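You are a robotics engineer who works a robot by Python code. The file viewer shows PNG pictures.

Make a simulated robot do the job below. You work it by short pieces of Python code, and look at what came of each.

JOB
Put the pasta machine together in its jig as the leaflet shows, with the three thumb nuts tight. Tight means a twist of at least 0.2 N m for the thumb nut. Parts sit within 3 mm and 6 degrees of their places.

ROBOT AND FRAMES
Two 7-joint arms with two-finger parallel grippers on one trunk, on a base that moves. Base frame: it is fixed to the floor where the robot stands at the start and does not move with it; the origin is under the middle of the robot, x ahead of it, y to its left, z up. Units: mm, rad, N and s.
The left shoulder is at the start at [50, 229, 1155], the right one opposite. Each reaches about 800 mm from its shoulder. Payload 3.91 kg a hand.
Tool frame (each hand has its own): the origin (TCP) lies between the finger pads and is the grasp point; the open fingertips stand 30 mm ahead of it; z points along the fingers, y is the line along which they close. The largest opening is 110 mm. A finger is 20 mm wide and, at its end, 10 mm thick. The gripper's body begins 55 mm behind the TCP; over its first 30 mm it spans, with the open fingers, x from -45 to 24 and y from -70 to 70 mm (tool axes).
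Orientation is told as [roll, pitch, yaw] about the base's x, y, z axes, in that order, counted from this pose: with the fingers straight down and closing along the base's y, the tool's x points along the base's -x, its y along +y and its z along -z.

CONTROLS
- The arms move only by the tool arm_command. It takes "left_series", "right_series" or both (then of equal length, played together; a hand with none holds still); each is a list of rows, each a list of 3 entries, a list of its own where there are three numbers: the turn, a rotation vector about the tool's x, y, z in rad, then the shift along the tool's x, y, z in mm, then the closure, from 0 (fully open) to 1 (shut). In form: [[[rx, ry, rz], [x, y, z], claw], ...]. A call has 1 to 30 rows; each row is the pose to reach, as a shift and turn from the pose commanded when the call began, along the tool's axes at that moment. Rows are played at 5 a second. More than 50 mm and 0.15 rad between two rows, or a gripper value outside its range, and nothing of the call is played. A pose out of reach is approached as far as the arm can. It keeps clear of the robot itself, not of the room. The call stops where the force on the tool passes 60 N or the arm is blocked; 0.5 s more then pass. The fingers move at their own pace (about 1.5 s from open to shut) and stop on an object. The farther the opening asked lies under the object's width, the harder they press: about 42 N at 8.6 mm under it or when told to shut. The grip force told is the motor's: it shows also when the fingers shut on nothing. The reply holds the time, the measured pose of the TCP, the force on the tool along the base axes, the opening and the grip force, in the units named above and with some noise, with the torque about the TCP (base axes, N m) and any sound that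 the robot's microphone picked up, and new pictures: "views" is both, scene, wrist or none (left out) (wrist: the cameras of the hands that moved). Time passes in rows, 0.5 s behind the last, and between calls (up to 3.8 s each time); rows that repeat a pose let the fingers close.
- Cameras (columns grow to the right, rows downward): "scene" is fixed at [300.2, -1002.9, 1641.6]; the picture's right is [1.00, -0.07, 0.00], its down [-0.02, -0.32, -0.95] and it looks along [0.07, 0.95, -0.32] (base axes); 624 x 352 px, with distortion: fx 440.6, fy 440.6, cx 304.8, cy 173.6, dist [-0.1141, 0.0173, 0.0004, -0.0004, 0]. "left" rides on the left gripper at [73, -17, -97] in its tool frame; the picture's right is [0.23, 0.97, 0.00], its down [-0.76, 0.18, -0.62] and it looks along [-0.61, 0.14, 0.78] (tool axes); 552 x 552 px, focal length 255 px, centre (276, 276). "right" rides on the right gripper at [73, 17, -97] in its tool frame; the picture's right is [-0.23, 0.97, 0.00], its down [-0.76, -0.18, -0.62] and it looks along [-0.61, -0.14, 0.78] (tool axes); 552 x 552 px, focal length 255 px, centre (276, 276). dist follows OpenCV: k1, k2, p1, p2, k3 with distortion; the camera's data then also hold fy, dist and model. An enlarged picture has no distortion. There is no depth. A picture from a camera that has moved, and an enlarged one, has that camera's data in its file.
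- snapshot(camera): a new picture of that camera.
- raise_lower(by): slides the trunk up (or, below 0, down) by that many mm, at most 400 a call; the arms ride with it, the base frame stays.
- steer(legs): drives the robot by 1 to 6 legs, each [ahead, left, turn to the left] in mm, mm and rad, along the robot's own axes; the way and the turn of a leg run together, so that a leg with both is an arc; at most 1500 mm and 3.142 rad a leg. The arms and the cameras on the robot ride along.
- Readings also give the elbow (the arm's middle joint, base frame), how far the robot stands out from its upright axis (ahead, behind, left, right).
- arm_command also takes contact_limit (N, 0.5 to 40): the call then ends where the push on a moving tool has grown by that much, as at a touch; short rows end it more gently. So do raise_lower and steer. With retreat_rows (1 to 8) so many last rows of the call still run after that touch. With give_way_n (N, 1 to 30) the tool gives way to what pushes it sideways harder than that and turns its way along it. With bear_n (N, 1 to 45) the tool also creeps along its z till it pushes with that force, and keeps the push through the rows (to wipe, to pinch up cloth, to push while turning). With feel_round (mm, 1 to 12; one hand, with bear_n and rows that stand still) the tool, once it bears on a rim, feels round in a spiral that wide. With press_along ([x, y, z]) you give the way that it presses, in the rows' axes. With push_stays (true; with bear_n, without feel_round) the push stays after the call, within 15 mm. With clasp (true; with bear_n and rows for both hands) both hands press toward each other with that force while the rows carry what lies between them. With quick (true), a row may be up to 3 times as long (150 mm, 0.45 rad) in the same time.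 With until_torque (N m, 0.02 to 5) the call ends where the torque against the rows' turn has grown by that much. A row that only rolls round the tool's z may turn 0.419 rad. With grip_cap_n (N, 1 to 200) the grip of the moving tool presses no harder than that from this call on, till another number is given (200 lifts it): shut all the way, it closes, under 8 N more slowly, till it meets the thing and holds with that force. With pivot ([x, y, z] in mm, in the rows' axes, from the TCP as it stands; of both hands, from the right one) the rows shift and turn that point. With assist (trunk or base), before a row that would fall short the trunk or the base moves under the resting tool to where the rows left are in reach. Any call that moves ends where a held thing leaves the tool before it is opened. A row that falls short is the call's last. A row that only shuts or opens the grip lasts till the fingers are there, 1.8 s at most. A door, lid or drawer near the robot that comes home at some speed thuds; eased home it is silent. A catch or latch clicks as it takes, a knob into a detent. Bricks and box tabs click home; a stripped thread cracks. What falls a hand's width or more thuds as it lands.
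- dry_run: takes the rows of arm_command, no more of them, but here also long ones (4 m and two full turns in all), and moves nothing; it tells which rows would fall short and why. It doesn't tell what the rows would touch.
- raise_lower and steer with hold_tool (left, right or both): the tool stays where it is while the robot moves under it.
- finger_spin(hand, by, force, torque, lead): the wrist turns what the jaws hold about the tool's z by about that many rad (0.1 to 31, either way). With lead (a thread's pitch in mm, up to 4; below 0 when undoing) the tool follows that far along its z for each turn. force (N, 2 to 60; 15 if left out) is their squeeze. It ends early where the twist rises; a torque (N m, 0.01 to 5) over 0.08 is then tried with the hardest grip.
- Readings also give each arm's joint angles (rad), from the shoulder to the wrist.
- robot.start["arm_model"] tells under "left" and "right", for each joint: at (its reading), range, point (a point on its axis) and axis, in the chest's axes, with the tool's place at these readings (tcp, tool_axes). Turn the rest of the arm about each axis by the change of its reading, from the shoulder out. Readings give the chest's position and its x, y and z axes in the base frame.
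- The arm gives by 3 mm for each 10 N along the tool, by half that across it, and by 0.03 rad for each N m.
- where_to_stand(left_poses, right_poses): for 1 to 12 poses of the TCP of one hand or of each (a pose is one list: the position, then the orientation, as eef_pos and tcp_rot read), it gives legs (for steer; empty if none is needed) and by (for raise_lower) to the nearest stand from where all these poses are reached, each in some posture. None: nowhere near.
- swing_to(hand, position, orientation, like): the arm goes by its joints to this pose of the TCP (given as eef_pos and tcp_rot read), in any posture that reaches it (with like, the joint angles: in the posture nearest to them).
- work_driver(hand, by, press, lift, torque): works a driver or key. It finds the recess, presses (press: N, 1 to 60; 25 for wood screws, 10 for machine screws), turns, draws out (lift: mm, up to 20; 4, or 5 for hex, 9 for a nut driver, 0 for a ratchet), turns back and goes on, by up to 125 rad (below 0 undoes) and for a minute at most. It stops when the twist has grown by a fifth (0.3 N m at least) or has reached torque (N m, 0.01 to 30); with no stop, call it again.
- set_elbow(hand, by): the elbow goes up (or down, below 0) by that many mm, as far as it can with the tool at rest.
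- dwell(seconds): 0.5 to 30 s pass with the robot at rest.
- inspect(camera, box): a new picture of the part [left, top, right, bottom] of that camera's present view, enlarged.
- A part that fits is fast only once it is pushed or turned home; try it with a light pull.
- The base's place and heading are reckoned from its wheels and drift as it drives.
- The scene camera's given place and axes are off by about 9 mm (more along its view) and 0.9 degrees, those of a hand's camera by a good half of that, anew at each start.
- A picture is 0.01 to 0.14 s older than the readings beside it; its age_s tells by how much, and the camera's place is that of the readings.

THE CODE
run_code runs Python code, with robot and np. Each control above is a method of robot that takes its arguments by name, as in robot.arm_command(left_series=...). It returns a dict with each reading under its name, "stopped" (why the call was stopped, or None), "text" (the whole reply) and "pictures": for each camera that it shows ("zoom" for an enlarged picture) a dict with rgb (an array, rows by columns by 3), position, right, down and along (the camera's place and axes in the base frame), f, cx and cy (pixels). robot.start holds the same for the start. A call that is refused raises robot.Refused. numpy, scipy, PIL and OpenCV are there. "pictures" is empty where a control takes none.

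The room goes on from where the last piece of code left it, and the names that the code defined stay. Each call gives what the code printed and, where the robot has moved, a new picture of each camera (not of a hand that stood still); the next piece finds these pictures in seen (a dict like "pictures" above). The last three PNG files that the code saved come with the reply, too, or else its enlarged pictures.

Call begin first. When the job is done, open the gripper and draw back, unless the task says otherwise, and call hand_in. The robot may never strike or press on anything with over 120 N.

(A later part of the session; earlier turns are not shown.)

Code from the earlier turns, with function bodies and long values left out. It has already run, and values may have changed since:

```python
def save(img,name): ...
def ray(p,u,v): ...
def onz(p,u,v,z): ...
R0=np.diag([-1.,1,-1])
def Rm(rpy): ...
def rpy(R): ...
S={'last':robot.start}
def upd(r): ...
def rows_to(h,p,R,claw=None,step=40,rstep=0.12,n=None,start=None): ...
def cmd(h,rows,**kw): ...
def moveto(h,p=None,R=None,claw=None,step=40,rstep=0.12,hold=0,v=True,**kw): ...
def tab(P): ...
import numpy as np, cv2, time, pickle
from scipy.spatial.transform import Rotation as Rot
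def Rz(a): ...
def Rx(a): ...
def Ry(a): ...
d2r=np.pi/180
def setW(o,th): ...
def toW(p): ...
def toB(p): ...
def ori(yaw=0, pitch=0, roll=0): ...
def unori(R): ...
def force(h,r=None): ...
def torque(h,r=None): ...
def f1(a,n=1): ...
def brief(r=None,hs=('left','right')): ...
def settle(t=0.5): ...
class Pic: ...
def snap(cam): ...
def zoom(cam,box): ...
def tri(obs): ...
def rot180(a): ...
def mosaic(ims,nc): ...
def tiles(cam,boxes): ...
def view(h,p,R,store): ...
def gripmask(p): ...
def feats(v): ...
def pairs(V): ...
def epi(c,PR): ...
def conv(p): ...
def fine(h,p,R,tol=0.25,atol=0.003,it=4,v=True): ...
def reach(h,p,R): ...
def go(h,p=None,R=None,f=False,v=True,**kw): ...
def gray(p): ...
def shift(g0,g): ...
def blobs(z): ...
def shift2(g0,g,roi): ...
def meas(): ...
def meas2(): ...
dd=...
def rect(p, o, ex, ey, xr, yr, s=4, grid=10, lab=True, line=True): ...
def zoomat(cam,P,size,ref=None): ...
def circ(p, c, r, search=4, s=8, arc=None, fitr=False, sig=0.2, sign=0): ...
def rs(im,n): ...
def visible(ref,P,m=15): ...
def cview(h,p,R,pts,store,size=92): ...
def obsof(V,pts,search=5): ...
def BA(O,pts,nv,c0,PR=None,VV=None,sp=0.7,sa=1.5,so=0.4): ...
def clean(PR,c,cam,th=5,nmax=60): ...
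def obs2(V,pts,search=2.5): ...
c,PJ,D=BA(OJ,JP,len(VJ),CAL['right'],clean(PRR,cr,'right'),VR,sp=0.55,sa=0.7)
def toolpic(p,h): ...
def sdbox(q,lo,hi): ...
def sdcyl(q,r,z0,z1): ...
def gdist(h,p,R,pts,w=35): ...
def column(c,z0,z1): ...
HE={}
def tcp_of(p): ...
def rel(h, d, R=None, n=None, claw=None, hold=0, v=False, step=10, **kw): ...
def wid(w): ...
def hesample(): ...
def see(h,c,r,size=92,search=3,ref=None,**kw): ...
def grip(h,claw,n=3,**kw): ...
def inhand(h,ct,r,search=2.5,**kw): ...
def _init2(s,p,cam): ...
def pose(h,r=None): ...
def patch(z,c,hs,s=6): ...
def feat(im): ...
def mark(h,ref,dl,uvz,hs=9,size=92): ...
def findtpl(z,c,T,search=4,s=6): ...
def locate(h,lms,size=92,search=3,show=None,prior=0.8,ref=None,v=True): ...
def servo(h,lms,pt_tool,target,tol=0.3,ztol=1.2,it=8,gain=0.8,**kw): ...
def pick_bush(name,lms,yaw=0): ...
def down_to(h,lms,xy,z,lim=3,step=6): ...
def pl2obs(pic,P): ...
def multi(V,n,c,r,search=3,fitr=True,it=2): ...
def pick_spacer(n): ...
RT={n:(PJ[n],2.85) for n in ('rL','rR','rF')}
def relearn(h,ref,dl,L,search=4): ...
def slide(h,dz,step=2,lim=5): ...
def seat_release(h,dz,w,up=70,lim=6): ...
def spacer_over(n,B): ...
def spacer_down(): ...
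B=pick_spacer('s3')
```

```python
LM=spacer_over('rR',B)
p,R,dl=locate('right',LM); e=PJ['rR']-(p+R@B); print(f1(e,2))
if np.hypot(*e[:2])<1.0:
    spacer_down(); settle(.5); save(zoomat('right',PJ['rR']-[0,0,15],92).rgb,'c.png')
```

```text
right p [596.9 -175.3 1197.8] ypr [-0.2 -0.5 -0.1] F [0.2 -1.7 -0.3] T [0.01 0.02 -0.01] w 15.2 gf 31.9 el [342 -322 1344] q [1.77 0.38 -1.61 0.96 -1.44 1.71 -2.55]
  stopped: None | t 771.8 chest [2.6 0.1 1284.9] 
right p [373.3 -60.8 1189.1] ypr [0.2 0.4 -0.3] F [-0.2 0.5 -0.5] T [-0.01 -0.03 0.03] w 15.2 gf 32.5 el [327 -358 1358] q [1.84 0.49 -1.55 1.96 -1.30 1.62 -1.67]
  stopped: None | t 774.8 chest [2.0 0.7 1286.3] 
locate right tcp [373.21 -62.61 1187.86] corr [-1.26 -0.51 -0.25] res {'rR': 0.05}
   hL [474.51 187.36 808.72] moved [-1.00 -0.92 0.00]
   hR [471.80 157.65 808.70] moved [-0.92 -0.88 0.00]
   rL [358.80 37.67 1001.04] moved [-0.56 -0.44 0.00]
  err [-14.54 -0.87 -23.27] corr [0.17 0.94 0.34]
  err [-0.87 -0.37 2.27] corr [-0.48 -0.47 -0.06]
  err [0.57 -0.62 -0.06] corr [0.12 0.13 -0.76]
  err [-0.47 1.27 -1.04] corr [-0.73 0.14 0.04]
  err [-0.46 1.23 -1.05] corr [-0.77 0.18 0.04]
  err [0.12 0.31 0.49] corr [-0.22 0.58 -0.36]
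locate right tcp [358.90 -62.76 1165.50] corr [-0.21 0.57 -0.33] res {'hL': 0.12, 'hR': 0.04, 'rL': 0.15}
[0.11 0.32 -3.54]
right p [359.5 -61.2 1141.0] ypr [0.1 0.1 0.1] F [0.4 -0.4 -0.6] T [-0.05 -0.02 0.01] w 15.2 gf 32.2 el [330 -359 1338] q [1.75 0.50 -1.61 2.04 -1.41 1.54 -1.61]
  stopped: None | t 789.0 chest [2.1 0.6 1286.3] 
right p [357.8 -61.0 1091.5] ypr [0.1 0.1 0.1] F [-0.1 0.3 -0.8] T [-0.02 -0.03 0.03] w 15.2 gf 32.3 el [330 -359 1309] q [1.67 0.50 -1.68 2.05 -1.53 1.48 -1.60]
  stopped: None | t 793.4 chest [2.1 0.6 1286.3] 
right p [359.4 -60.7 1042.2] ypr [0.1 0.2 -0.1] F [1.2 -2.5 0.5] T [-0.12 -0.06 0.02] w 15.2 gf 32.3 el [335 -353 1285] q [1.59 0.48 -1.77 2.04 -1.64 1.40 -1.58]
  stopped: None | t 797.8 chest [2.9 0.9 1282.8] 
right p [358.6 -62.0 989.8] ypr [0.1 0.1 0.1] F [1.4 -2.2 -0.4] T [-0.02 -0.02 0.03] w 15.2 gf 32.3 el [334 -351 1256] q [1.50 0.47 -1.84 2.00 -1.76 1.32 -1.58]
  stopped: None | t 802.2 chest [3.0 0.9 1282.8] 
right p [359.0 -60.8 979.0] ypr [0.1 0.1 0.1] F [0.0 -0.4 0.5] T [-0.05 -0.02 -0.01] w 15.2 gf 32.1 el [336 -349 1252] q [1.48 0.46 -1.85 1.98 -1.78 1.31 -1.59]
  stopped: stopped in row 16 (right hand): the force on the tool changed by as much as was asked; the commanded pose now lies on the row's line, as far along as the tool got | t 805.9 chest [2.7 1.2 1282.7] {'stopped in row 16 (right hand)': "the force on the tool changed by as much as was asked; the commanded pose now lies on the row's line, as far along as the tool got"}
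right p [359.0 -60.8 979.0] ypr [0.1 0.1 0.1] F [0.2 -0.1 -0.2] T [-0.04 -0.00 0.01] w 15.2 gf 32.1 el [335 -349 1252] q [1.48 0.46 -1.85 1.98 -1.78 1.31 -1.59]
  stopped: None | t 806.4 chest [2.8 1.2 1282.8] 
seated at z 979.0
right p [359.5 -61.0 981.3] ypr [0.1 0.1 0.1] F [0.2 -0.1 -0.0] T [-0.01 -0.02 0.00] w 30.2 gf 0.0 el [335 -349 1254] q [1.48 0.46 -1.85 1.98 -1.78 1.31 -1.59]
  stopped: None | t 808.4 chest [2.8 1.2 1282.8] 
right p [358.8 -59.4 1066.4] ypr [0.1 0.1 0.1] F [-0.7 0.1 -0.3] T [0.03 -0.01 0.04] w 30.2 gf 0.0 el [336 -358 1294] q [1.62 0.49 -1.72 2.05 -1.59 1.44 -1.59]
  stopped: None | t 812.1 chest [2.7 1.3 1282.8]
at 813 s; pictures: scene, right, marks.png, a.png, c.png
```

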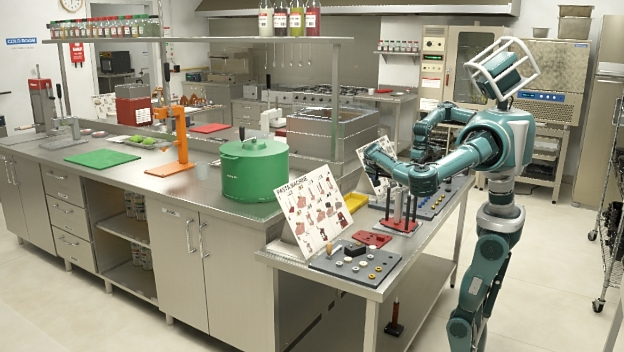

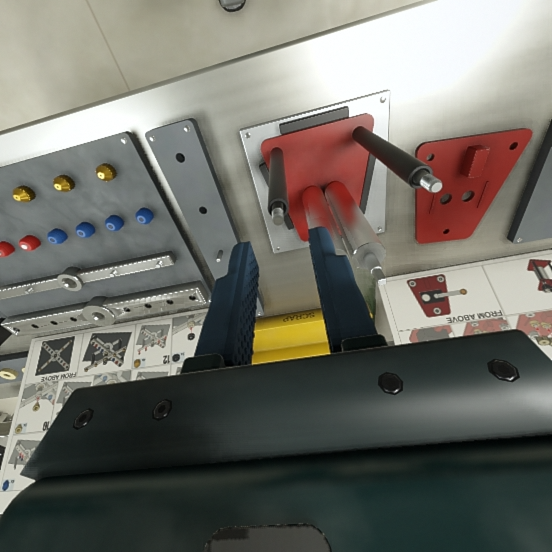

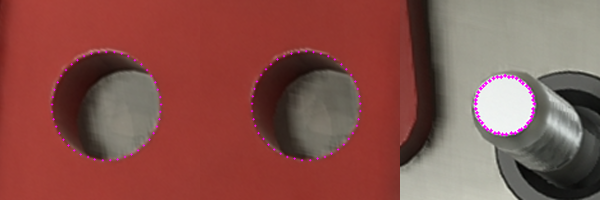

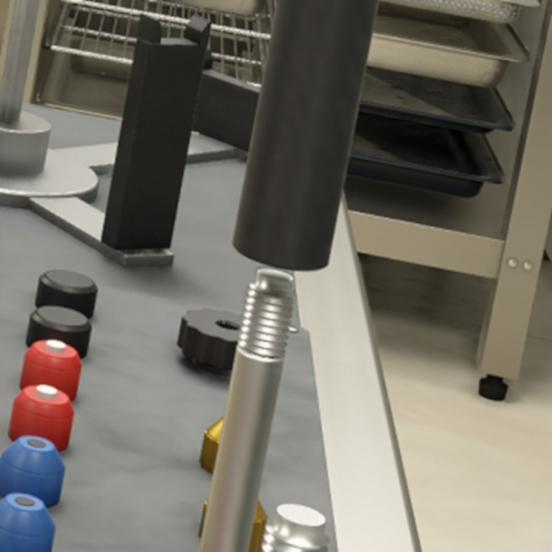

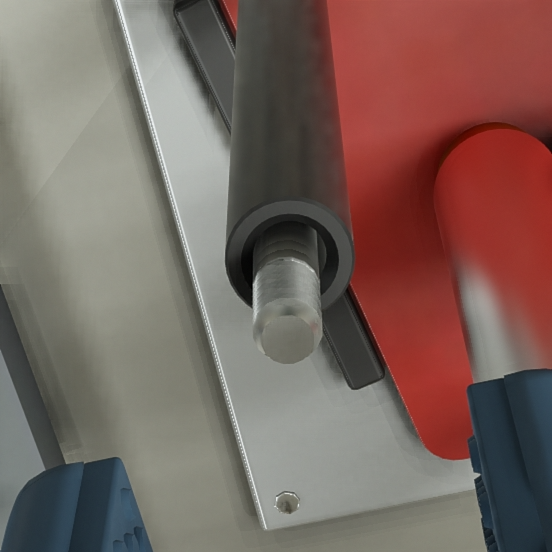

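```python
go('right',[400,-200,1100],ori(0,0),claw=0.0)
go('left',[430,230,1100],ori(0,0))
PP={'hL':(PJ['hL'],8.3),'hR':(PJ['hR'],8.3),'h3':(PJ['h3'],4.7),'h4':(np.array([419.2,228.6,808.7]),4.7),'h5':(np.array([527.8,168.4,808.7]),4.7),'lug':(np.array([430,177,825.]),10)}
VP=[]
for p,o in [([470,200,1010],(-5,0,0)),([425,200,960],(-5,0,0)),([440,230,960],(-60,0,0))]:
    cview('left',p,ori(*o),PP,VP,size=100)
save(mosaic([rect(d['lug'],[0,0,zz],[0,-1,0],[1,0,0],(-202,-152),(400,460),s=8,grid=5,line=False) for zz in (808.7,828.7) for d in VP],3),'a.png')
```

```text
right p [401.5 -201.6 1101.7] ypr [-0.2 0.1 0.1] F [-0.3 0.3 -0.5] T [-0.03 0.03 0.04] w 109.7 gf 0.0 el [257 -464 1310] q [1.70 0.92 -1.70 2.05 -1.52 1.51 -2.01]
  stopped: None | t 814.0 chest [2.0 0.4 1285.1] 
left p [428.6 231.0 1102.4] ypr [-0.1 -0.1 0.1] F [0.0 0.3 0.8] T [-0.02 0.01 0.01] w 109.2 gf 0.1 el [247 468 1242] q [1.33 0.93 -1.24 1.95 1.49 -1.75 0.99]
  stopped: None | t 818.0 chest [2.6 0.6 1282.8] 
[469.8 199.9 1010.2] [-5.0 0.2 0.1] ['hL', 'hR', 'h3', 'h4', 'h5', 'lug']
[427.3 201.3 959.7] [-5.0 -0.3 -0.1] ['hL', 'hR', 'h3', 'h4', 'h5', 'lug']
[439.6 228.9 960.6] [-60.1 0.1 -0.0] ['hL', 'hR', 'h4', 'h5', 'lug']
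at 827 s; pictures: scene, right, left, a.png
```

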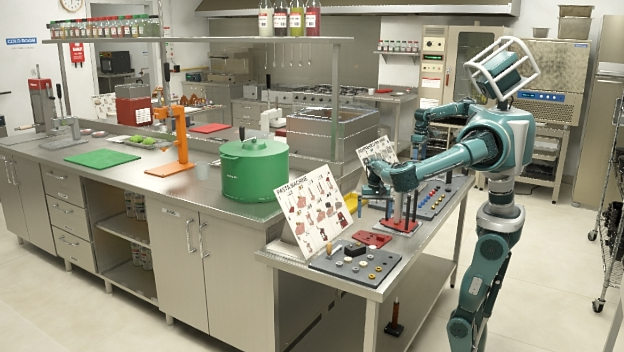

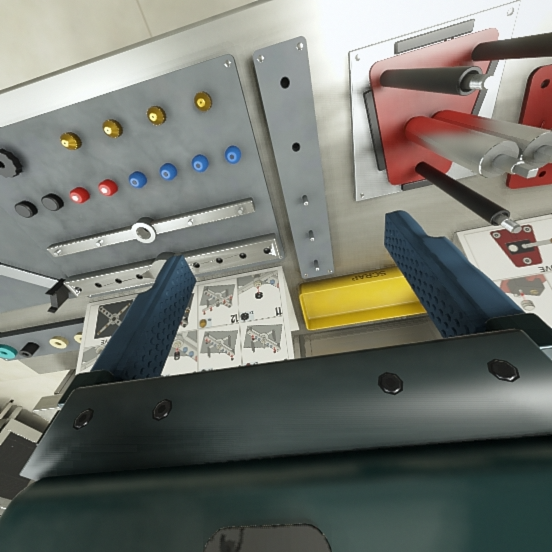

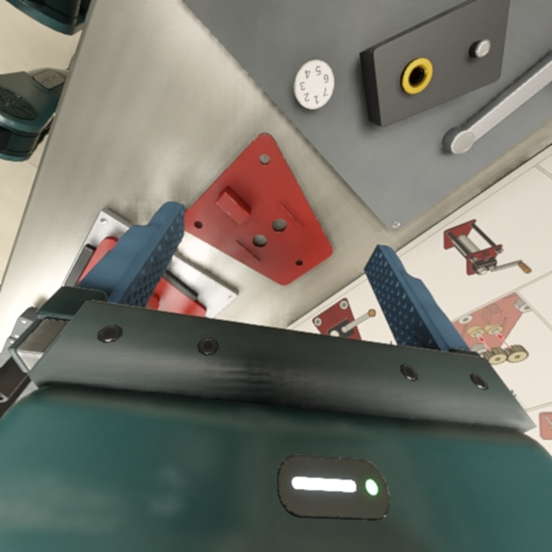

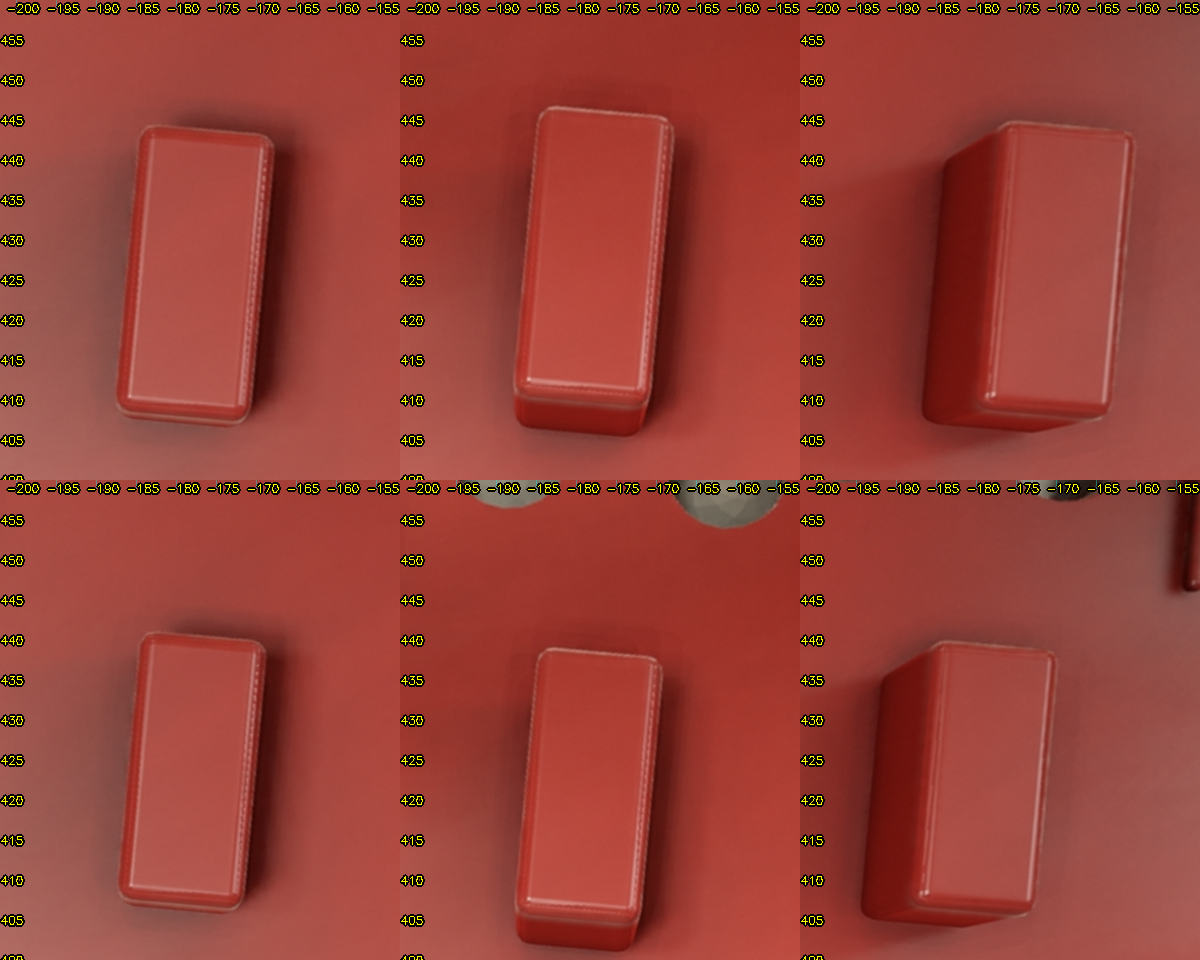

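```python
go('left',[430,178,900],ori(-5.3,0),claw=wid(34),step=20); settle(1)
p,R,dl=locate('left',{n:PP[n] for n in ('h3','h4')})
PL=relearn('left',S['ref'],dl,{n:PP[n] for n in ('h3','h4','hL','hR','h5')},search=2.5)
d=PL['h4'][0]-PL['h3'][0]; yawp=np.degrees(np.arctan2(d[1],d[0]))-90; print('plate yaw',yawp,np.linalg.norm(d))
mid=(PL['h4'][0]+PL['h3'][0])/2; G=mid+Rz(yawp*d2r)@np.array([15,0,32.]); print(G)
L34={n:PL[n] for n in ('h3','h4')}
down_to('left',L34,G,850)
p,R,dl=locate('left',L34); rel('left',[0,0,0],R=ori(yawp,0)@R.T,n=2)
p,R,e=servo('left',L34,np.zeros(3),G,tol=0.6,ztol=0.8); brief(None,['left'])
save(zoomat('left',G-[0,0,22],120).rgb,'a.png')
```

```text
left p [428.8 176.5 899.1] ypr [-4.9 0.2 -0.1] F [-0.7 -0.6 0.5] T [0.01 -0.01 -0.01] w 42.1 gf 0.1 el [259 421 1149] q [0.98 0.72 -1.42 1.74 1.09 -1.40 0.94]
  stopped: None | t 828.8 chest [2.1 0.4 1283.6] 
locate left tcp [428.33 176.55 899.84] corr [0.58 0.44 0.10] res {'h3': 0.03, 'h4': 0.01}
   h3 [409.97 129.41 808.72] moved [-0.02 -0.02 0.00]
   h4 [419.22 228.58 808.70] moved [0.02 -0.02 0.00]
   hL [475.41 188.38 808.72] moved [-0.10 0.10 0.00]
   hR [472.66 158.63 808.70] moved [-0.06 0.10 0.00]
   h5 [527.66 168.58 808.70] moved [-0.14 0.18 0.00]
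plate yaw -5.330399803532998 99.59996438329887
[429.529 177.602 840.712]
locate left tcp [428.29 176.52 899.90] corr [0.54 0.42 0.16] res {'h3': 0.02, 'h4': 0.01}
locate left tcp [430.31 177.36 850.65] corr [0.46 0.61 -0.26] res {'h3': 0.06, 'h4': 0.05}
  err [-0.44 -0.35 -9.73] corr [0.44 0.17 0.67]
  err [-0.57 -0.53 -0.72] corr [0.88 0.63 0.10]
  err [-0.13 -0.52 -0.32] corr [0.80 0.63 0.10]
left p [430.9 178.2 841.5] ypr [-5.5 -0.2 0.3] F [0.2 0.2 0.1] T [-0.01 0.00 0.02] w 33.7 gf 0.1 el [256 400 1126] q [0.91 0.66 -1.48 1.59 1.03 -1.28 0.89]
  stopped: None | t 836.3 chest [1.9 1.7 1283.0]
at 836 s; pictures: scene, left, marks.png, a.png
```

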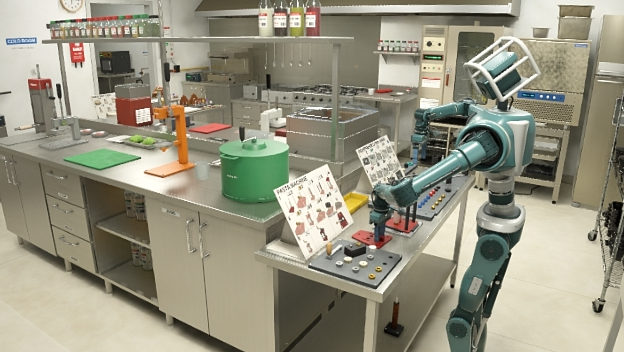

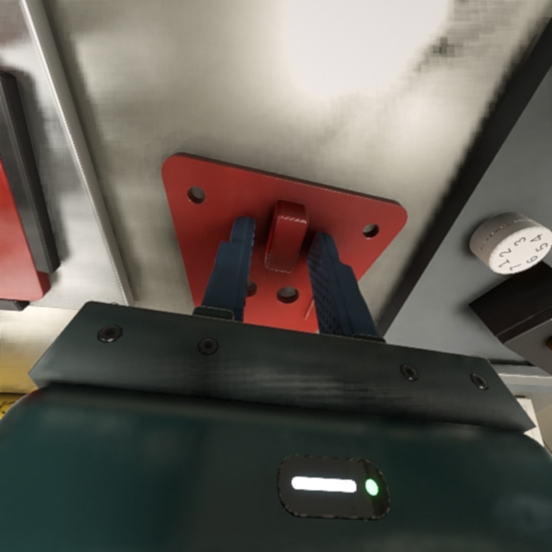

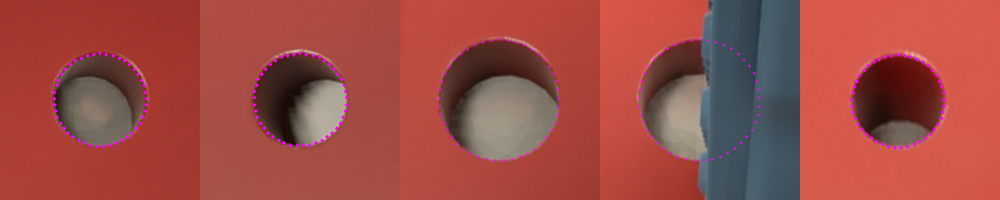

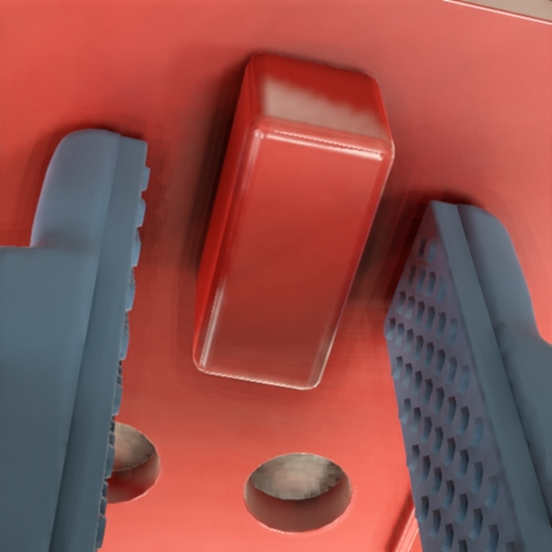

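```python
grip('left',1.0,grip_cap_n=200); settle(1)
p,R,dl=locate('left',L34); ref=S['ref']
HT={}
for n in ('h3','h4'):
    m=see('left',PL[n][0]-dl,4.7,ref=ref); HT[n]=m['R'].T@m['d']; print(n,f1(HT[n],2))
def platefull(HT):
    a,b=HT['h3'],HT['h4']; ey=(b-a)/np.linalg.norm(b-a); ez=R.T@np.array([0,0,1.]); ex=np.cross(ey,ez); mid=(a+b)/2
    return dict(h3=a,h4=b,h5=mid+ex*113.6,hL=mid+ex*59.7+ey*15,hR=mid+ex*59.7-ey*15),ez
HT,NZ=platefull(HT)
m=see('left',p-dl+R@HT['hL'],8.3,ref=ref,arc=(-100,120)); print('hL',f1(m['R'].T@m['d'],2),f1(HT['hL'],2))
z0=zoom('left',[150,130,420,400])
r=rel('left',[0,0,30],step=3,v=True); settle(1); brief(None,['left'])
ref=snap('left')
for n in ('h3','h4'): inhand('left',HT[n],4.7)
inhand('left',HT['hL'],8.3,arc=(-100,120))
z1=zoom('left',[150,130,420,400])
save(np.hstack([z0.rgb,z1.rgb]),'a.png')
```

```text
left p [430.9 178.2 841.5] ypr [-5.5 -0.2 0.2] F [0.1 0.0 0.1] T [-0.16 -0.06 -0.03] w 15.3 gf 42.0 el [256 400 1126] q [0.91 0.66 -1.48 1.59 1.04 -1.28 0.89]
  stopped: None | t 837.5 chest [1.9 1.7 1283.0] 
locate left tcp [429.67 178.03 841.08] corr [0.84 0.55 0.04] res {'h3': 0.06, 'h4': 0.02}
h3 [14.88 -50.35 32.32]
h4 [15.15 49.26 32.50]
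hL [-44.58 14.49 32.28] [-44.65 14.62 32.28]
left p [430.4 177.5 869.7] ypr [-5.6 0.2 0.1] F [0.7 0.6 -2.8] T [0.04 0.10 0.00] w 15.3 gf 41.7 el [262 411 1139] q [0.94 0.69 -1.45 1.67 1.06 -1.34 0.91]
  stopped: None | t 840.9 chest [2.1 1.9 1283.0] 
left p [430.3 177.3 869.5] ypr [-5.6 0.2 0.1] F [0.4 -0.2 -3.1] T [0.01 0.13 -0.01] w 15.3 gf 42.0 el [262 411 1139] q [0.94 0.69 -1.45 1.67 1.06 -1.34 0.91]
  stopped: None | t 841.9 chest [2.2 1.8 1283.0] 
in hand [14.91 -50.25 32.32] 1.21
in hand [15.12 49.24 32.50] 1.37
in hand [-44.55 14.55 32.28] 1.16
at 842 s; pictures: scene, left, a.png
```

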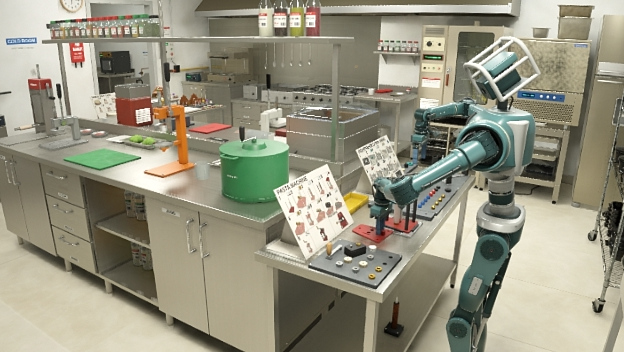

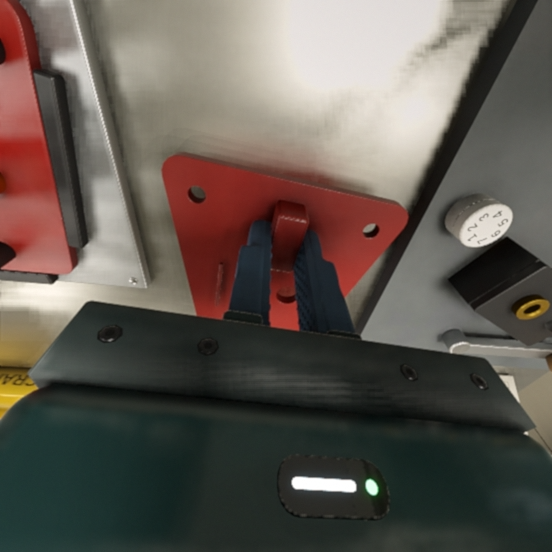

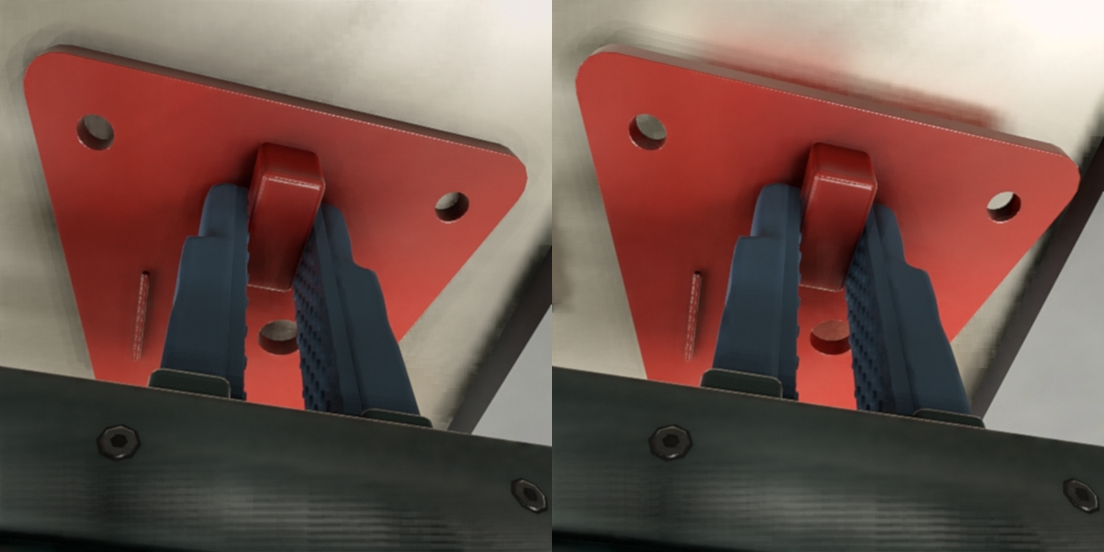

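```python
go('left',[430,180,1075],ori(-5.3,-0.2),step=15)
go('left',[415,-11.5,1072],ori(0,-0.2),step=15); settle(1)
p,R,dl=locate('left',{n:RT[n] for n in ('rL','rR')},show='a.png')
RT2=relearn('left',S['ref'],dl,{n:RT[n] for n in ('rL','rR')},search=2)
d=RT2['rL'][0]-RT2['rR'][0]; yawj=np.degrees(np.arctan2(d[1],d[0]))-90; print('jig yaw',yawj,np.linalg.norm(d))
for n in ('h3','h4'): inhand('left',HT[n],4.7)
```

```text
left p [429.9 180.0 1075.2] ypr [-5.4 -0.1 0.1] F [0.5 0.4 -3.4] T [0.03 0.13 0.01] w 15.3 gf 41.8 el [275 434 1221] q [1.27 0.79 -1.26 1.93 1.40 -1.74 1.01]
  stopped: None | t 845.2 chest [2.4 0.8 1283.4] 
left p [415.3 -13.0 1071.4] ypr [-0.1 -0.6 -0.1] F [0.3 -0.3 -3.4] T [0.03 0.13 0.00] w 15.3 gf 42.2 el [349 276 1207] q [1.31 0.21 -1.33 1.68 1.34 -1.77 1.41]
  stopped: None | t 848.2 chest [2.0 0.1 1282.5] 
locate left tcp [414.80 -12.65 1071.59] corr [-0.80 1.68 0.18] res {'rL': 0.19, 'rR': 0.21}
   rL [359.16 38.07 1001.04] moved [-0.20 -0.04 0.00]
   rR [359.62 -61.57 1000.89] moved [0.20 0.00 0.00]
jig yaw 0.2685553274113346 99.63941353005742
in hand [14.98 -50.29 32.32] 1.08
in hand [15.09 49.28 32.50] 1.17
at 849 s; pictures: scene, left, a.png, marks.png
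```

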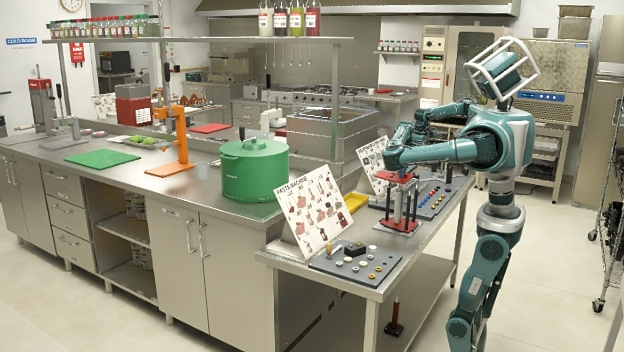

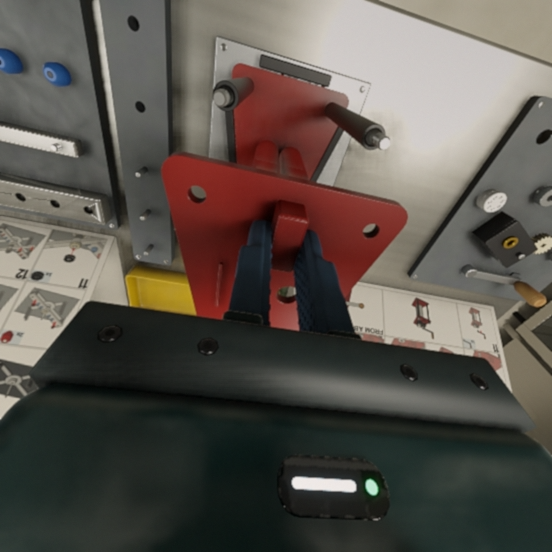

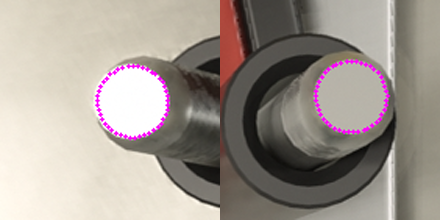

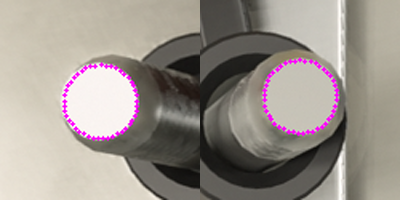

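```python
MK=mark('left',S['ref'],dl,[(238,68,818.5),(345,98,818.5),(223,46,810),(363,89,810),(140,106,822)],hs=12)
for o in [(10,0,65),(0,0,70),(0,0,60)]:
    print(o,reach('right',[440,-210,935],ori(*o)))
go('right',[430,-230,1060],ori(0,0,50),step=20)
go('right',[440,-210,935],ori(0,0,70),step=15,contact_limit=5)
def servo6(h,lms,pt,target,Rt,tol=0.4,ztol=1.2,atol=0.2,it=10,gain=0.8):
    target=np.array(target,float)
    for k in range(it+1):
        p,R,dl=locate(h,lms,v=False); e=target-(p+R@pt); ea=Rot.from_matrix(Rt@R.T).as_rotvec()/d2r
        print('  err',f1(e,2),'ang',f1(ea,2),'corr',f1(dl,2))
        if (np.hypot(*e[:2])<tol and abs(e[2])<ztol and abs(ea[2])<atol and np.abs(ea[:2]).max()<2*atol) or k==it: break
        g=1 if np.linalg.norm(e)>2 else gain
        ea_=np.where(abs(ea)>atol*0.6,ea,0)*gain; dR=Rot.from_rotvec(ea_*d2r).as_matrix()
        d=e*g
        if abs(e[2])<ztol*0.6: d[2]=0
        d=d-(dR@R@pt-R@pt)
        r=rel(h,d,R=dR,n=max(3,int(np.linalg.norm(d)/3)),hold=1); settle(0.5)
        if r['stopped']: break
    return p,R,e,ea
dd=HT['h4']-HT['h3']; yawin=np.degrees(np.arctan2(*(R0@dd)[[1,0]]))-90; print('plate yaw in hand',yawin)
RT_=ori(yawj-yawin,-0.2,0)
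PC=(HT['h3']+HT['h4']+HT['h5'])/3   # centroid of the rod holes, top face
JC=(RT2['rL'][0]+RT2['rR'][0])/2+Rz(yawj*d2r)@np.array([113.6/3,0,0]); print(JC)
p,R,e,ea=servo6('left',MK,PC,[JC[0],JC[1],1030],RT_,tol=0.6,ztol=2)
save(np.rot90(zoomat('right',[419,-11,1005],150).rgb),'a.png')
```

```text
(10, 0, 65) (False, 'right hand would fall short: row 9, 10 (row 9: joint 7 at its end (1 is at the shoulder); short by 13.0 mm and 0.087 rad; another posture of the arm reaches the last pose; with assist the robot looks for a place from which the rows are in reach)')
(0, 0, 70) (False, 'right hand would fall short: row 10, 11 (row 10: joint 7 at its end (1 is at the shoulder); short by 6.0 mm and 0.035 rad; another posture of the arm reaches the last pose; with assist the robot looks for a place from which the rows are in reach)')
(0, 0, 60) (False, 'right hand would fall short: row 9 (row 9: joint 7 at its end (1 is at the shoulder); short by 7.0 mm and 0.052 rad; another posture of the arm reaches the last pose; with assist the robot looks for a place from which the rows are in reach)')
right p [429.5 -230.9 1058.5] ypr [0.1 -0.0 50.2] F [0.2 0.3 0.0] T [-0.01 0.00 -0.01] w 109.7 gf 0.0 el [172 -513 1249] q [1.28 1.23 -1.54 1.77 -0.83 1.01 -2.95]
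  stopped: None | t 851.3 chest [2.0 0.5 1282.9] 
Traceback (most recent call last):
  File "code82", line 6, in <module>
    go('right',[440,-210,935],ori(0,0,70),step=15,contact_limit=5)
    ~~^^^^^^^^^^^^^^^^^^^^^^^^^^^^^^^^^^^^^^^^^^^^^^^^^^^^^^^^^^^^
  File "code24", line 22, in go
    if not ok: raise RuntimeError('not in reach: '+t)
               ^^^^^^^^^^^^^^^^^^^^^^^^^^^^^^^^^^^^^^
RuntimeError: not in reach: right hand would fall short: row 4 (row 4: joint 7 at its end (1 is at the shoulder); short by 33.0 mm and 0.087 rad; another posture of the arm reaches the last pose; with assist the robot looks for a place from which the rows are in reach)
at 851 s; pictures: scene, right, marks.png
```

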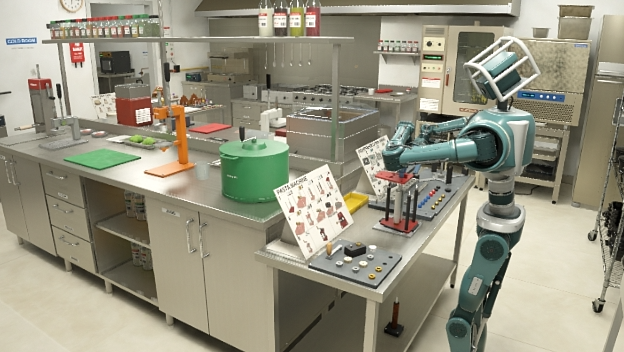

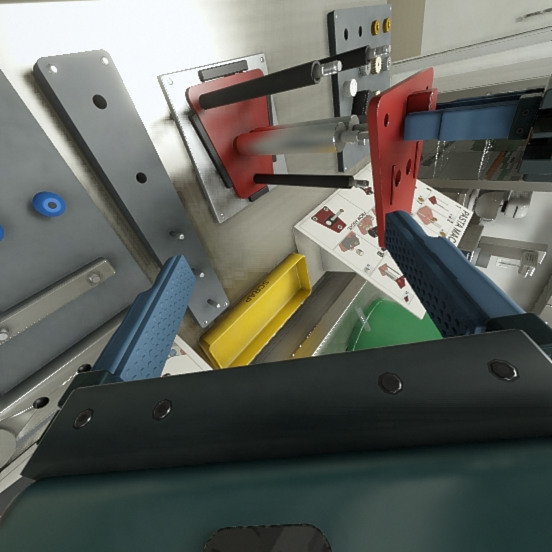

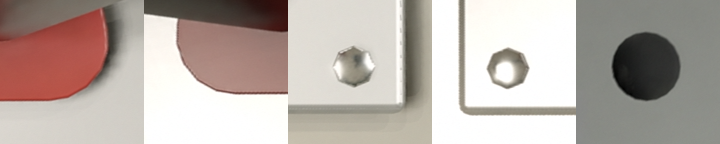

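```python
class VP_:
    pass
def vproj(h,p,R,P):
    t,Rc=HE[h]; o=np.array(p)+R@t; q=(np.array(P)-o)@(R@Rc); return 276+255*q[:2]/q[2],o
for p,o in [([350,-190,935],(-20,0,55)),([360,-190,930],(-15,0,50)),([330,-190,930],(-25,0,60)),([400,-190,900],(-90,-75,0)),([400,-190,890],(-90,-95,0)),([350,-170,975],(35,50,0)),([380,-190,975],(50,50,0))]:
    print(p,o,[f1(x,0) for x in vproj('right',p,ori(*o),[419,-11,1005])],reach('right',p,ori(*o)))
```

```text
[350, -190, 935] (-20, 0, 55) ['[493 140]', '[258 -231 1005]'] (True, 'every row is in reach')
[360, -190, 930] (-15, 0, 50) ['[527 154]', '[273 -232 1006]'] (True, 'every row is in reach')
[330, -190, 930] (-25, 0, 60) ['[474 138]', '[232 -228 994]'] (True, 'every row is in reach')
[400, -190, 900] (-90, -75, 0) ['[249 -94]', '[417 -265 995]'] (True, 'every row is in reach')
[400, -190, 890] (-90, -95, 0) ['[271 31]', '[417 -293 954]'] (True, 'every row is in reach')
[350, -170, 975] (35, 50, 0) ['[391 289]', '[241 -225 982]'] (True, 'every row is in reach')
[380, -190, 975] (50, 50, 0) ['[381 289]', '[289 -272 982]'] (False, 'right hand would fall short: row 7 (row 7: joint 7 at its end (1 is at the shoulder); short by 11.0 mm and 0.122 rad; another posture of the arm reaches the last pose; with assist the robot looks for a place from which the rows are in reach)')
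at 851 s; pictures: scene
```

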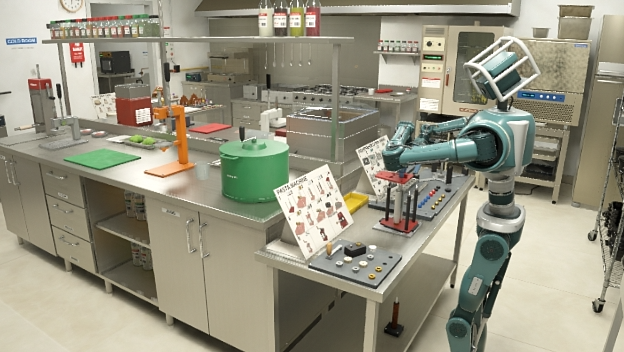

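```python
go('right',[330,-190,930],ori(-25,0,60),step=15,contact_limit=5)
def servo6(h,lms,pt,target,Rt,tol=0.4,ztol=1.2,atol=0.2,it=10,gain=0.8):
    target=np.array(target,float)
    for k in range(it+1):
        p,R,dl=locate(h,lms,v=False); e=target-(p+R@pt); ea=Rot.from_matrix(Rt@R.T).as_rotvec()/d2r
        print('  err',f1(e,2),'ang',f1(ea,2),'corr',f1(dl,2))
        if (np.hypot(*e[:2])<tol and abs(e[2])<ztol and abs(ea[2])<atol and np.abs(ea[:2]).max()<2*atol) or k==it: break
        g=1 if np.linalg.norm(e)>2 else gain
        ea_=np.where(abs(ea)>atol*0.6,ea,0)*gain; dR=Rot.from_rotvec(ea_*d2r).as_matrix()
        d=e*g
        if abs(e[2])<ztol*0.6: d[2]=0
        d=d-(dR@R@pt-R@pt)
        r=rel(h,d,R=dR,n=max(3,int(np.linalg.norm(d)/3)),hold=1); settle(0.5)
        if r['stopped']: break
    return p,R,e,ea
dd=HT['h4']-HT['h3']; yawin=np.degrees(np.arctan2(*(R0@dd)[[1,0]]))-90; print('plate yaw in hand',yawin)
RT_=ori(yawj-yawin,-0.2,0)
PC=(HT['h3']+HT['h4']+HT['h5'])/3   # centroid of the rod holes, top face
JC=(RT2['rL'][0]+RT2['rR'][0])/2+Rz(yawj*d2r)@np.array([113.6/3,0,0]); print(JC)
p,R,e,ea=servo6('left',MK,PC,[JC[0],JC[1],1038],RT_,tol=1,ztol=2,it=1)
p,R,e,ea=servo6('left',MK,PC,[JC[0],JC[1],1028],RT_,tol=0.7,ztol=2)
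save(np.rot90(zoomat('right',[419,-11,1005],200).rgb),'a.png')
```

```text
right p [328.4 -189.8 928.8] ypr [-25.0 0.1 59.9] F [-0.4 -0.0 0.3] T [0.03 0.01 0.04] w 109.7 gf 0.1 el [67 -517 1174] q [0.02 1.25 -0.81 2.05 -1.00 0.29 -3.03]
  stopped: None | t 858.5 chest [1.5 -1.4 1283.1] 
plate yaw in hand 0.15537764942037313
[ 397.255  -11.575 1000.967]
  err [-40.29 1.23 -1.22] ang [0.01 -0.05 -0.25] corr [-0.74 1.73 0.16]
  weak t1 0.53
  err [0.32 -1.24 -0.51] ang [-0.02 -0.25 0.24] corr [-0.59 0.97 -0.64]
  weak t1 0.53
  err [0.32 -1.24 -10.51] ang [-0.02 -0.25 0.24] corr [-0.59 0.97 -0.63]
  weak t1 0.52
  err [-0.25 -0.23 0.90] ang [0.00 -0.23 0.14] corr [-1.35 0.34 -0.98]
at 863 s; pictures: scene, right, left, a.png
```

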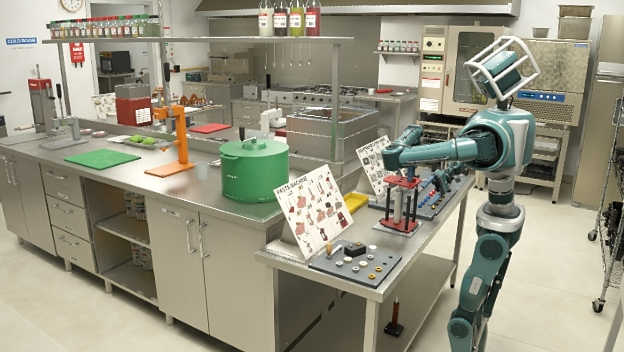

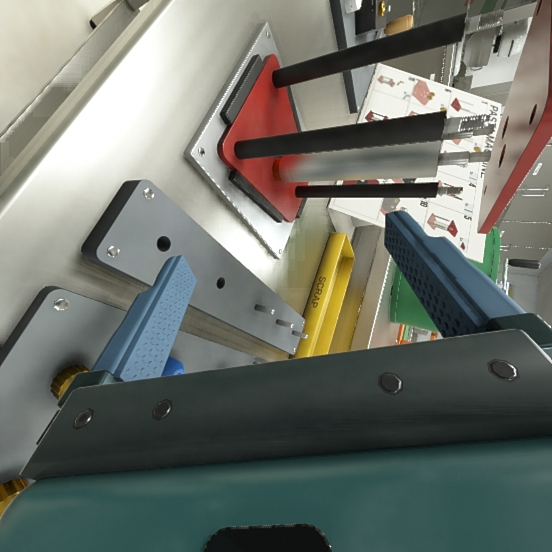

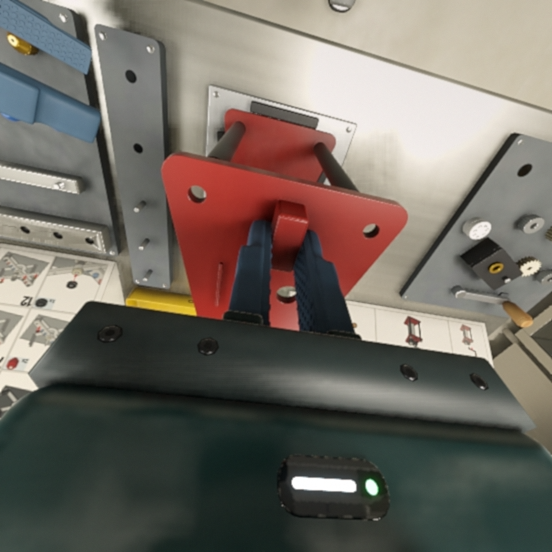

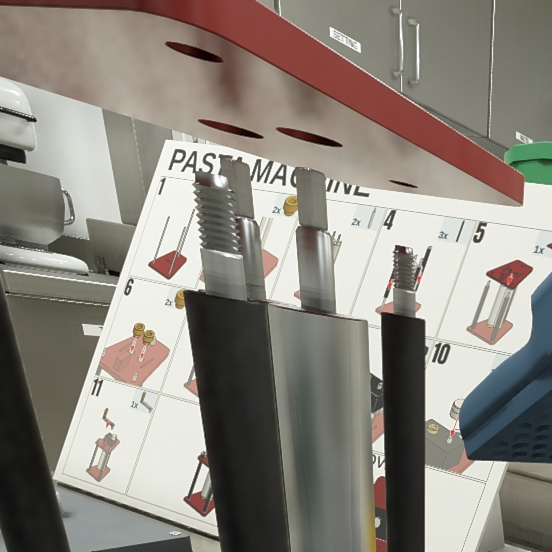

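```python
MK.pop('t1')
r=slide('left',15,1,3)
p,R,e,ea=servo6('left',MK,PC,[JC[0],JC[1],1012],RT_,tol=0.5,ztol=1.5)
save(np.rot90(zoomat('right',[419,-11,1000],200).rgb),'a.png')
ref=snap('left'); p,R=tcp_of(ref)
save(np.hstack([zoomat('left',p+R@HT[n],60,ref).rgb for n in ('h3','h4')]),'b.png')
```

```text
left p [373.9 -10.8 1045.9] ypr [-0.1 -0.3 0.0] F [0.1 0.2 -3.0] T [0.01 0.16 0.01] w 15.3 gf 41.4 el [344 284 1203] q [1.29 0.25 -1.44 1.82 1.32 -1.70 1.54]
  stopped: None | t 867.4 chest [2.1 0.7 1285.9] 
  err [0.62 0.45 -0.57] ang [-0.08 -0.28 0.21] corr [1.31 0.45 -0.45]
  err [-0.13 -0.64 -0.72] ang [0.15 0.28 -0.22] corr [0.93 1.63 -1.26]
  err [-0.55 0.31 -0.35] ang [-0.26 -0.17 -0.22] corr [-0.34 1.01 -1.00]
  err [-0.47 -0.54 -1.04] ang [0.28 -0.08 0.17] corr [-0.34 0.43 -0.49]
  err [0.29 0.50 0.17] ang [-0.03 0.13 0.15] corr [-0.45 1.38 -0.14]
  err [1.01 -0.55 0.27] ang [-0.09 -0.03 -0.33] corr [-0.74 0.80 -0.41]
  err [-0.83 0.13 -0.49] ang [-0.11 -0.32 0.24] corr [0.54 0.42 0.53]
  err [-0.60 1.66 -0.72] ang [0.01 0.20 0.26] corr [-0.28 1.11 -0.57]
  err [0.03 -0.19 0.53] ang [0.01 0.05 -0.37] corr [0.53 0.98 -0.07]
  err [0.06 -0.73 0.20] ang [-0.01 -0.00 -0.33] corr [1.25 0.76 -1.25]
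  err [-0.12 0.08 0.24] ang [0.05 -0.16 0.19] corr [-0.44 1.59 -0.81]
at 882 s; pictures: scene, left, a.png, b.png
```

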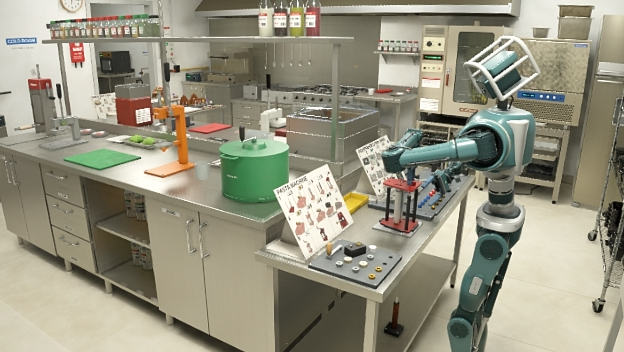

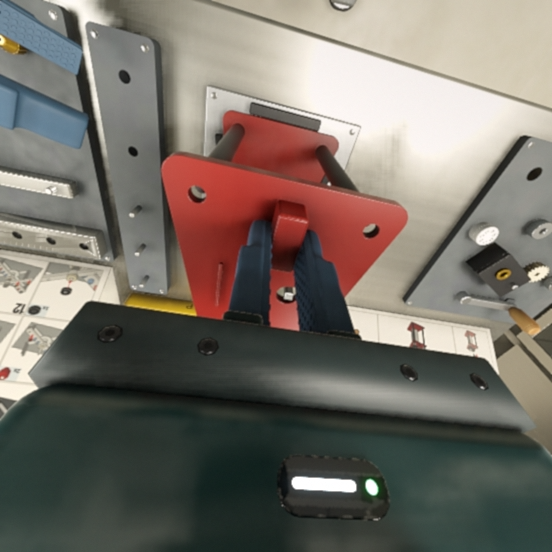

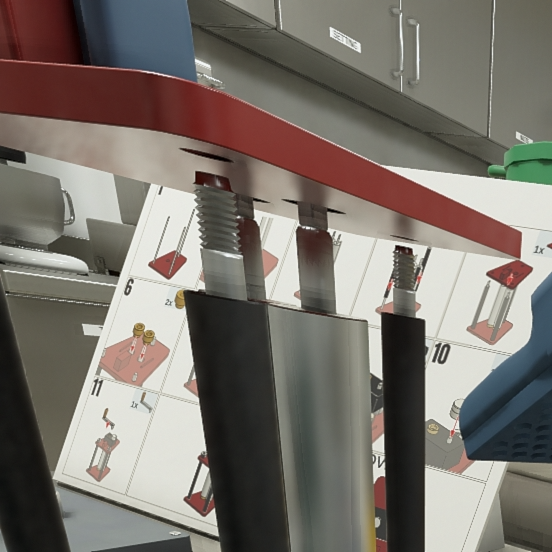

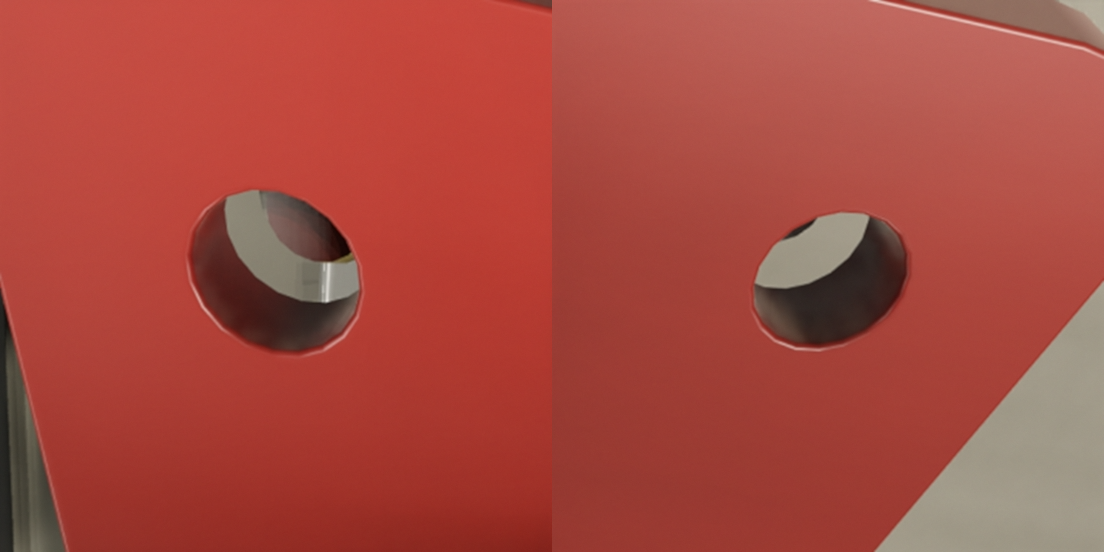

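```python
r=slide('left',28,1,7)
p,R,dl=locate('left',MK); print('plate top centre',f1(p+R@PC,2),f1(JC,2))
save(np.rot90(zoomat('right',[419,-11,990],200).rgb),'a.png')
```

```text
left p [374.3 -11.3 1027.8] ypr [-0.1 -0.2 -0.0] F [-0.8 0.0 -2.9] T [-0.01 0.09 0.02] w 15.3 gf 41.6 el [342 291 1199] q [1.27 0.25 -1.47 1.82 1.30 -1.66 1.54]
  stopped: stopped in row 21 (left hand): the force on the tool changed by as much as was asked; the commanded pose now lies on the row's line, as far along as the tool got | t 886.3 chest [2.2 1.0 1283.2] {'stopped in row 21 (left hand)': "the force on the tool changed by as much as was asked; the commanded pose now lies on the row's line, as far along as the tool got"}
left p [374.4 -11.4 1028.1] ypr [-0.1 -0.2 -0.1] F [0.3 -0.1 -3.2] T [-0.03 0.11 -0.02] w 15.3 gf 42.4 el [346 289 1200] q [1.27 0.25 -1.47 1.82 1.30 -1.66 1.54]
  stopped: None | t 886.8 chest [2.2 0.9 1283.3] 
locate left tcp [374.35 -11.16 1028.93] corr [0.43 -0.00 -0.23] res {'t0': 0.57, 't2': 0.29, 't3': 0.15, 't4': 0.38}
plate top centre [397.07 -11.66 996.52] [397.26 -11.57 1000.97]
at 887 s; pictures: scene, left, a.png
```

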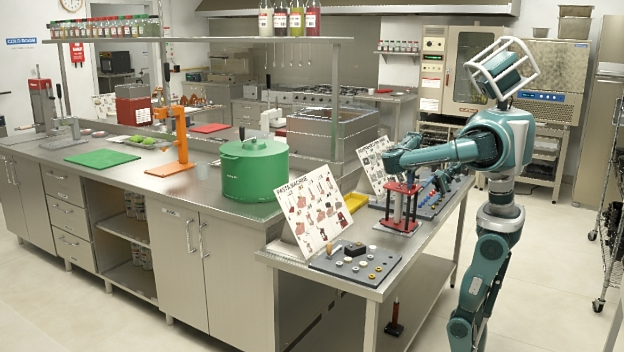

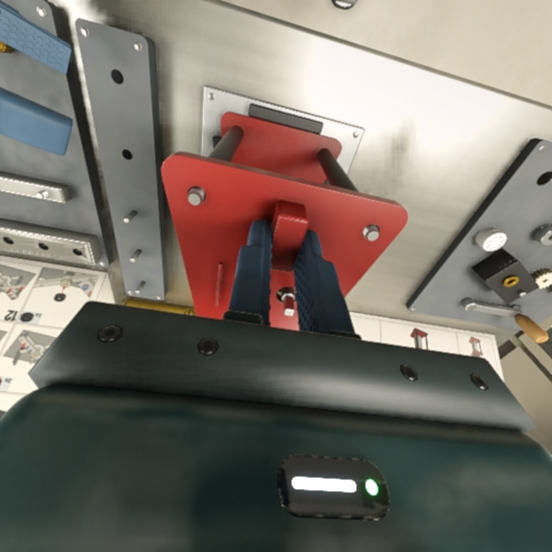

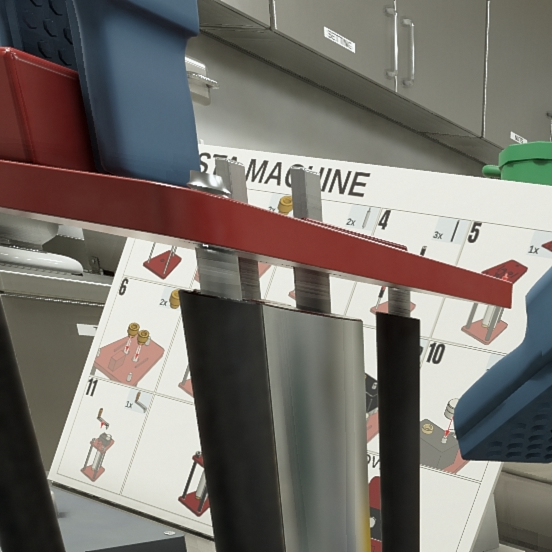

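```python
ref=snap('left'); p,R=tcp_of(ref); ims=[]
for n in ('h3','h4'):
    c=p+R@HT[n]; z=zoomat('left',c,92,ref)
    a=circ(z,c,4.7,search=1.5); b=circ(z,[c[0],c[1],1001-dl[2]],2.85,search=2)
    print(n,'rod minus hole',f1(b[0]-a[0],2)); ims+=[rs(a[3],300),rs(b[3],300)]
save(np.hstack(ims),'a.png')
ref=snap('right')
save(np.hstack([np.rot90(zoomat('right',c,80,ref).rgb) for c in ([359,38,990],[359,-62,990],[473,-11,990])]),'b.png')
```

```text
h3 rod minus hole [1.06 -0.38 4.26]
h4 rod minus hole [0.58 -0.30 4.58]
at 887 s; pictures: a.png, b.png
```

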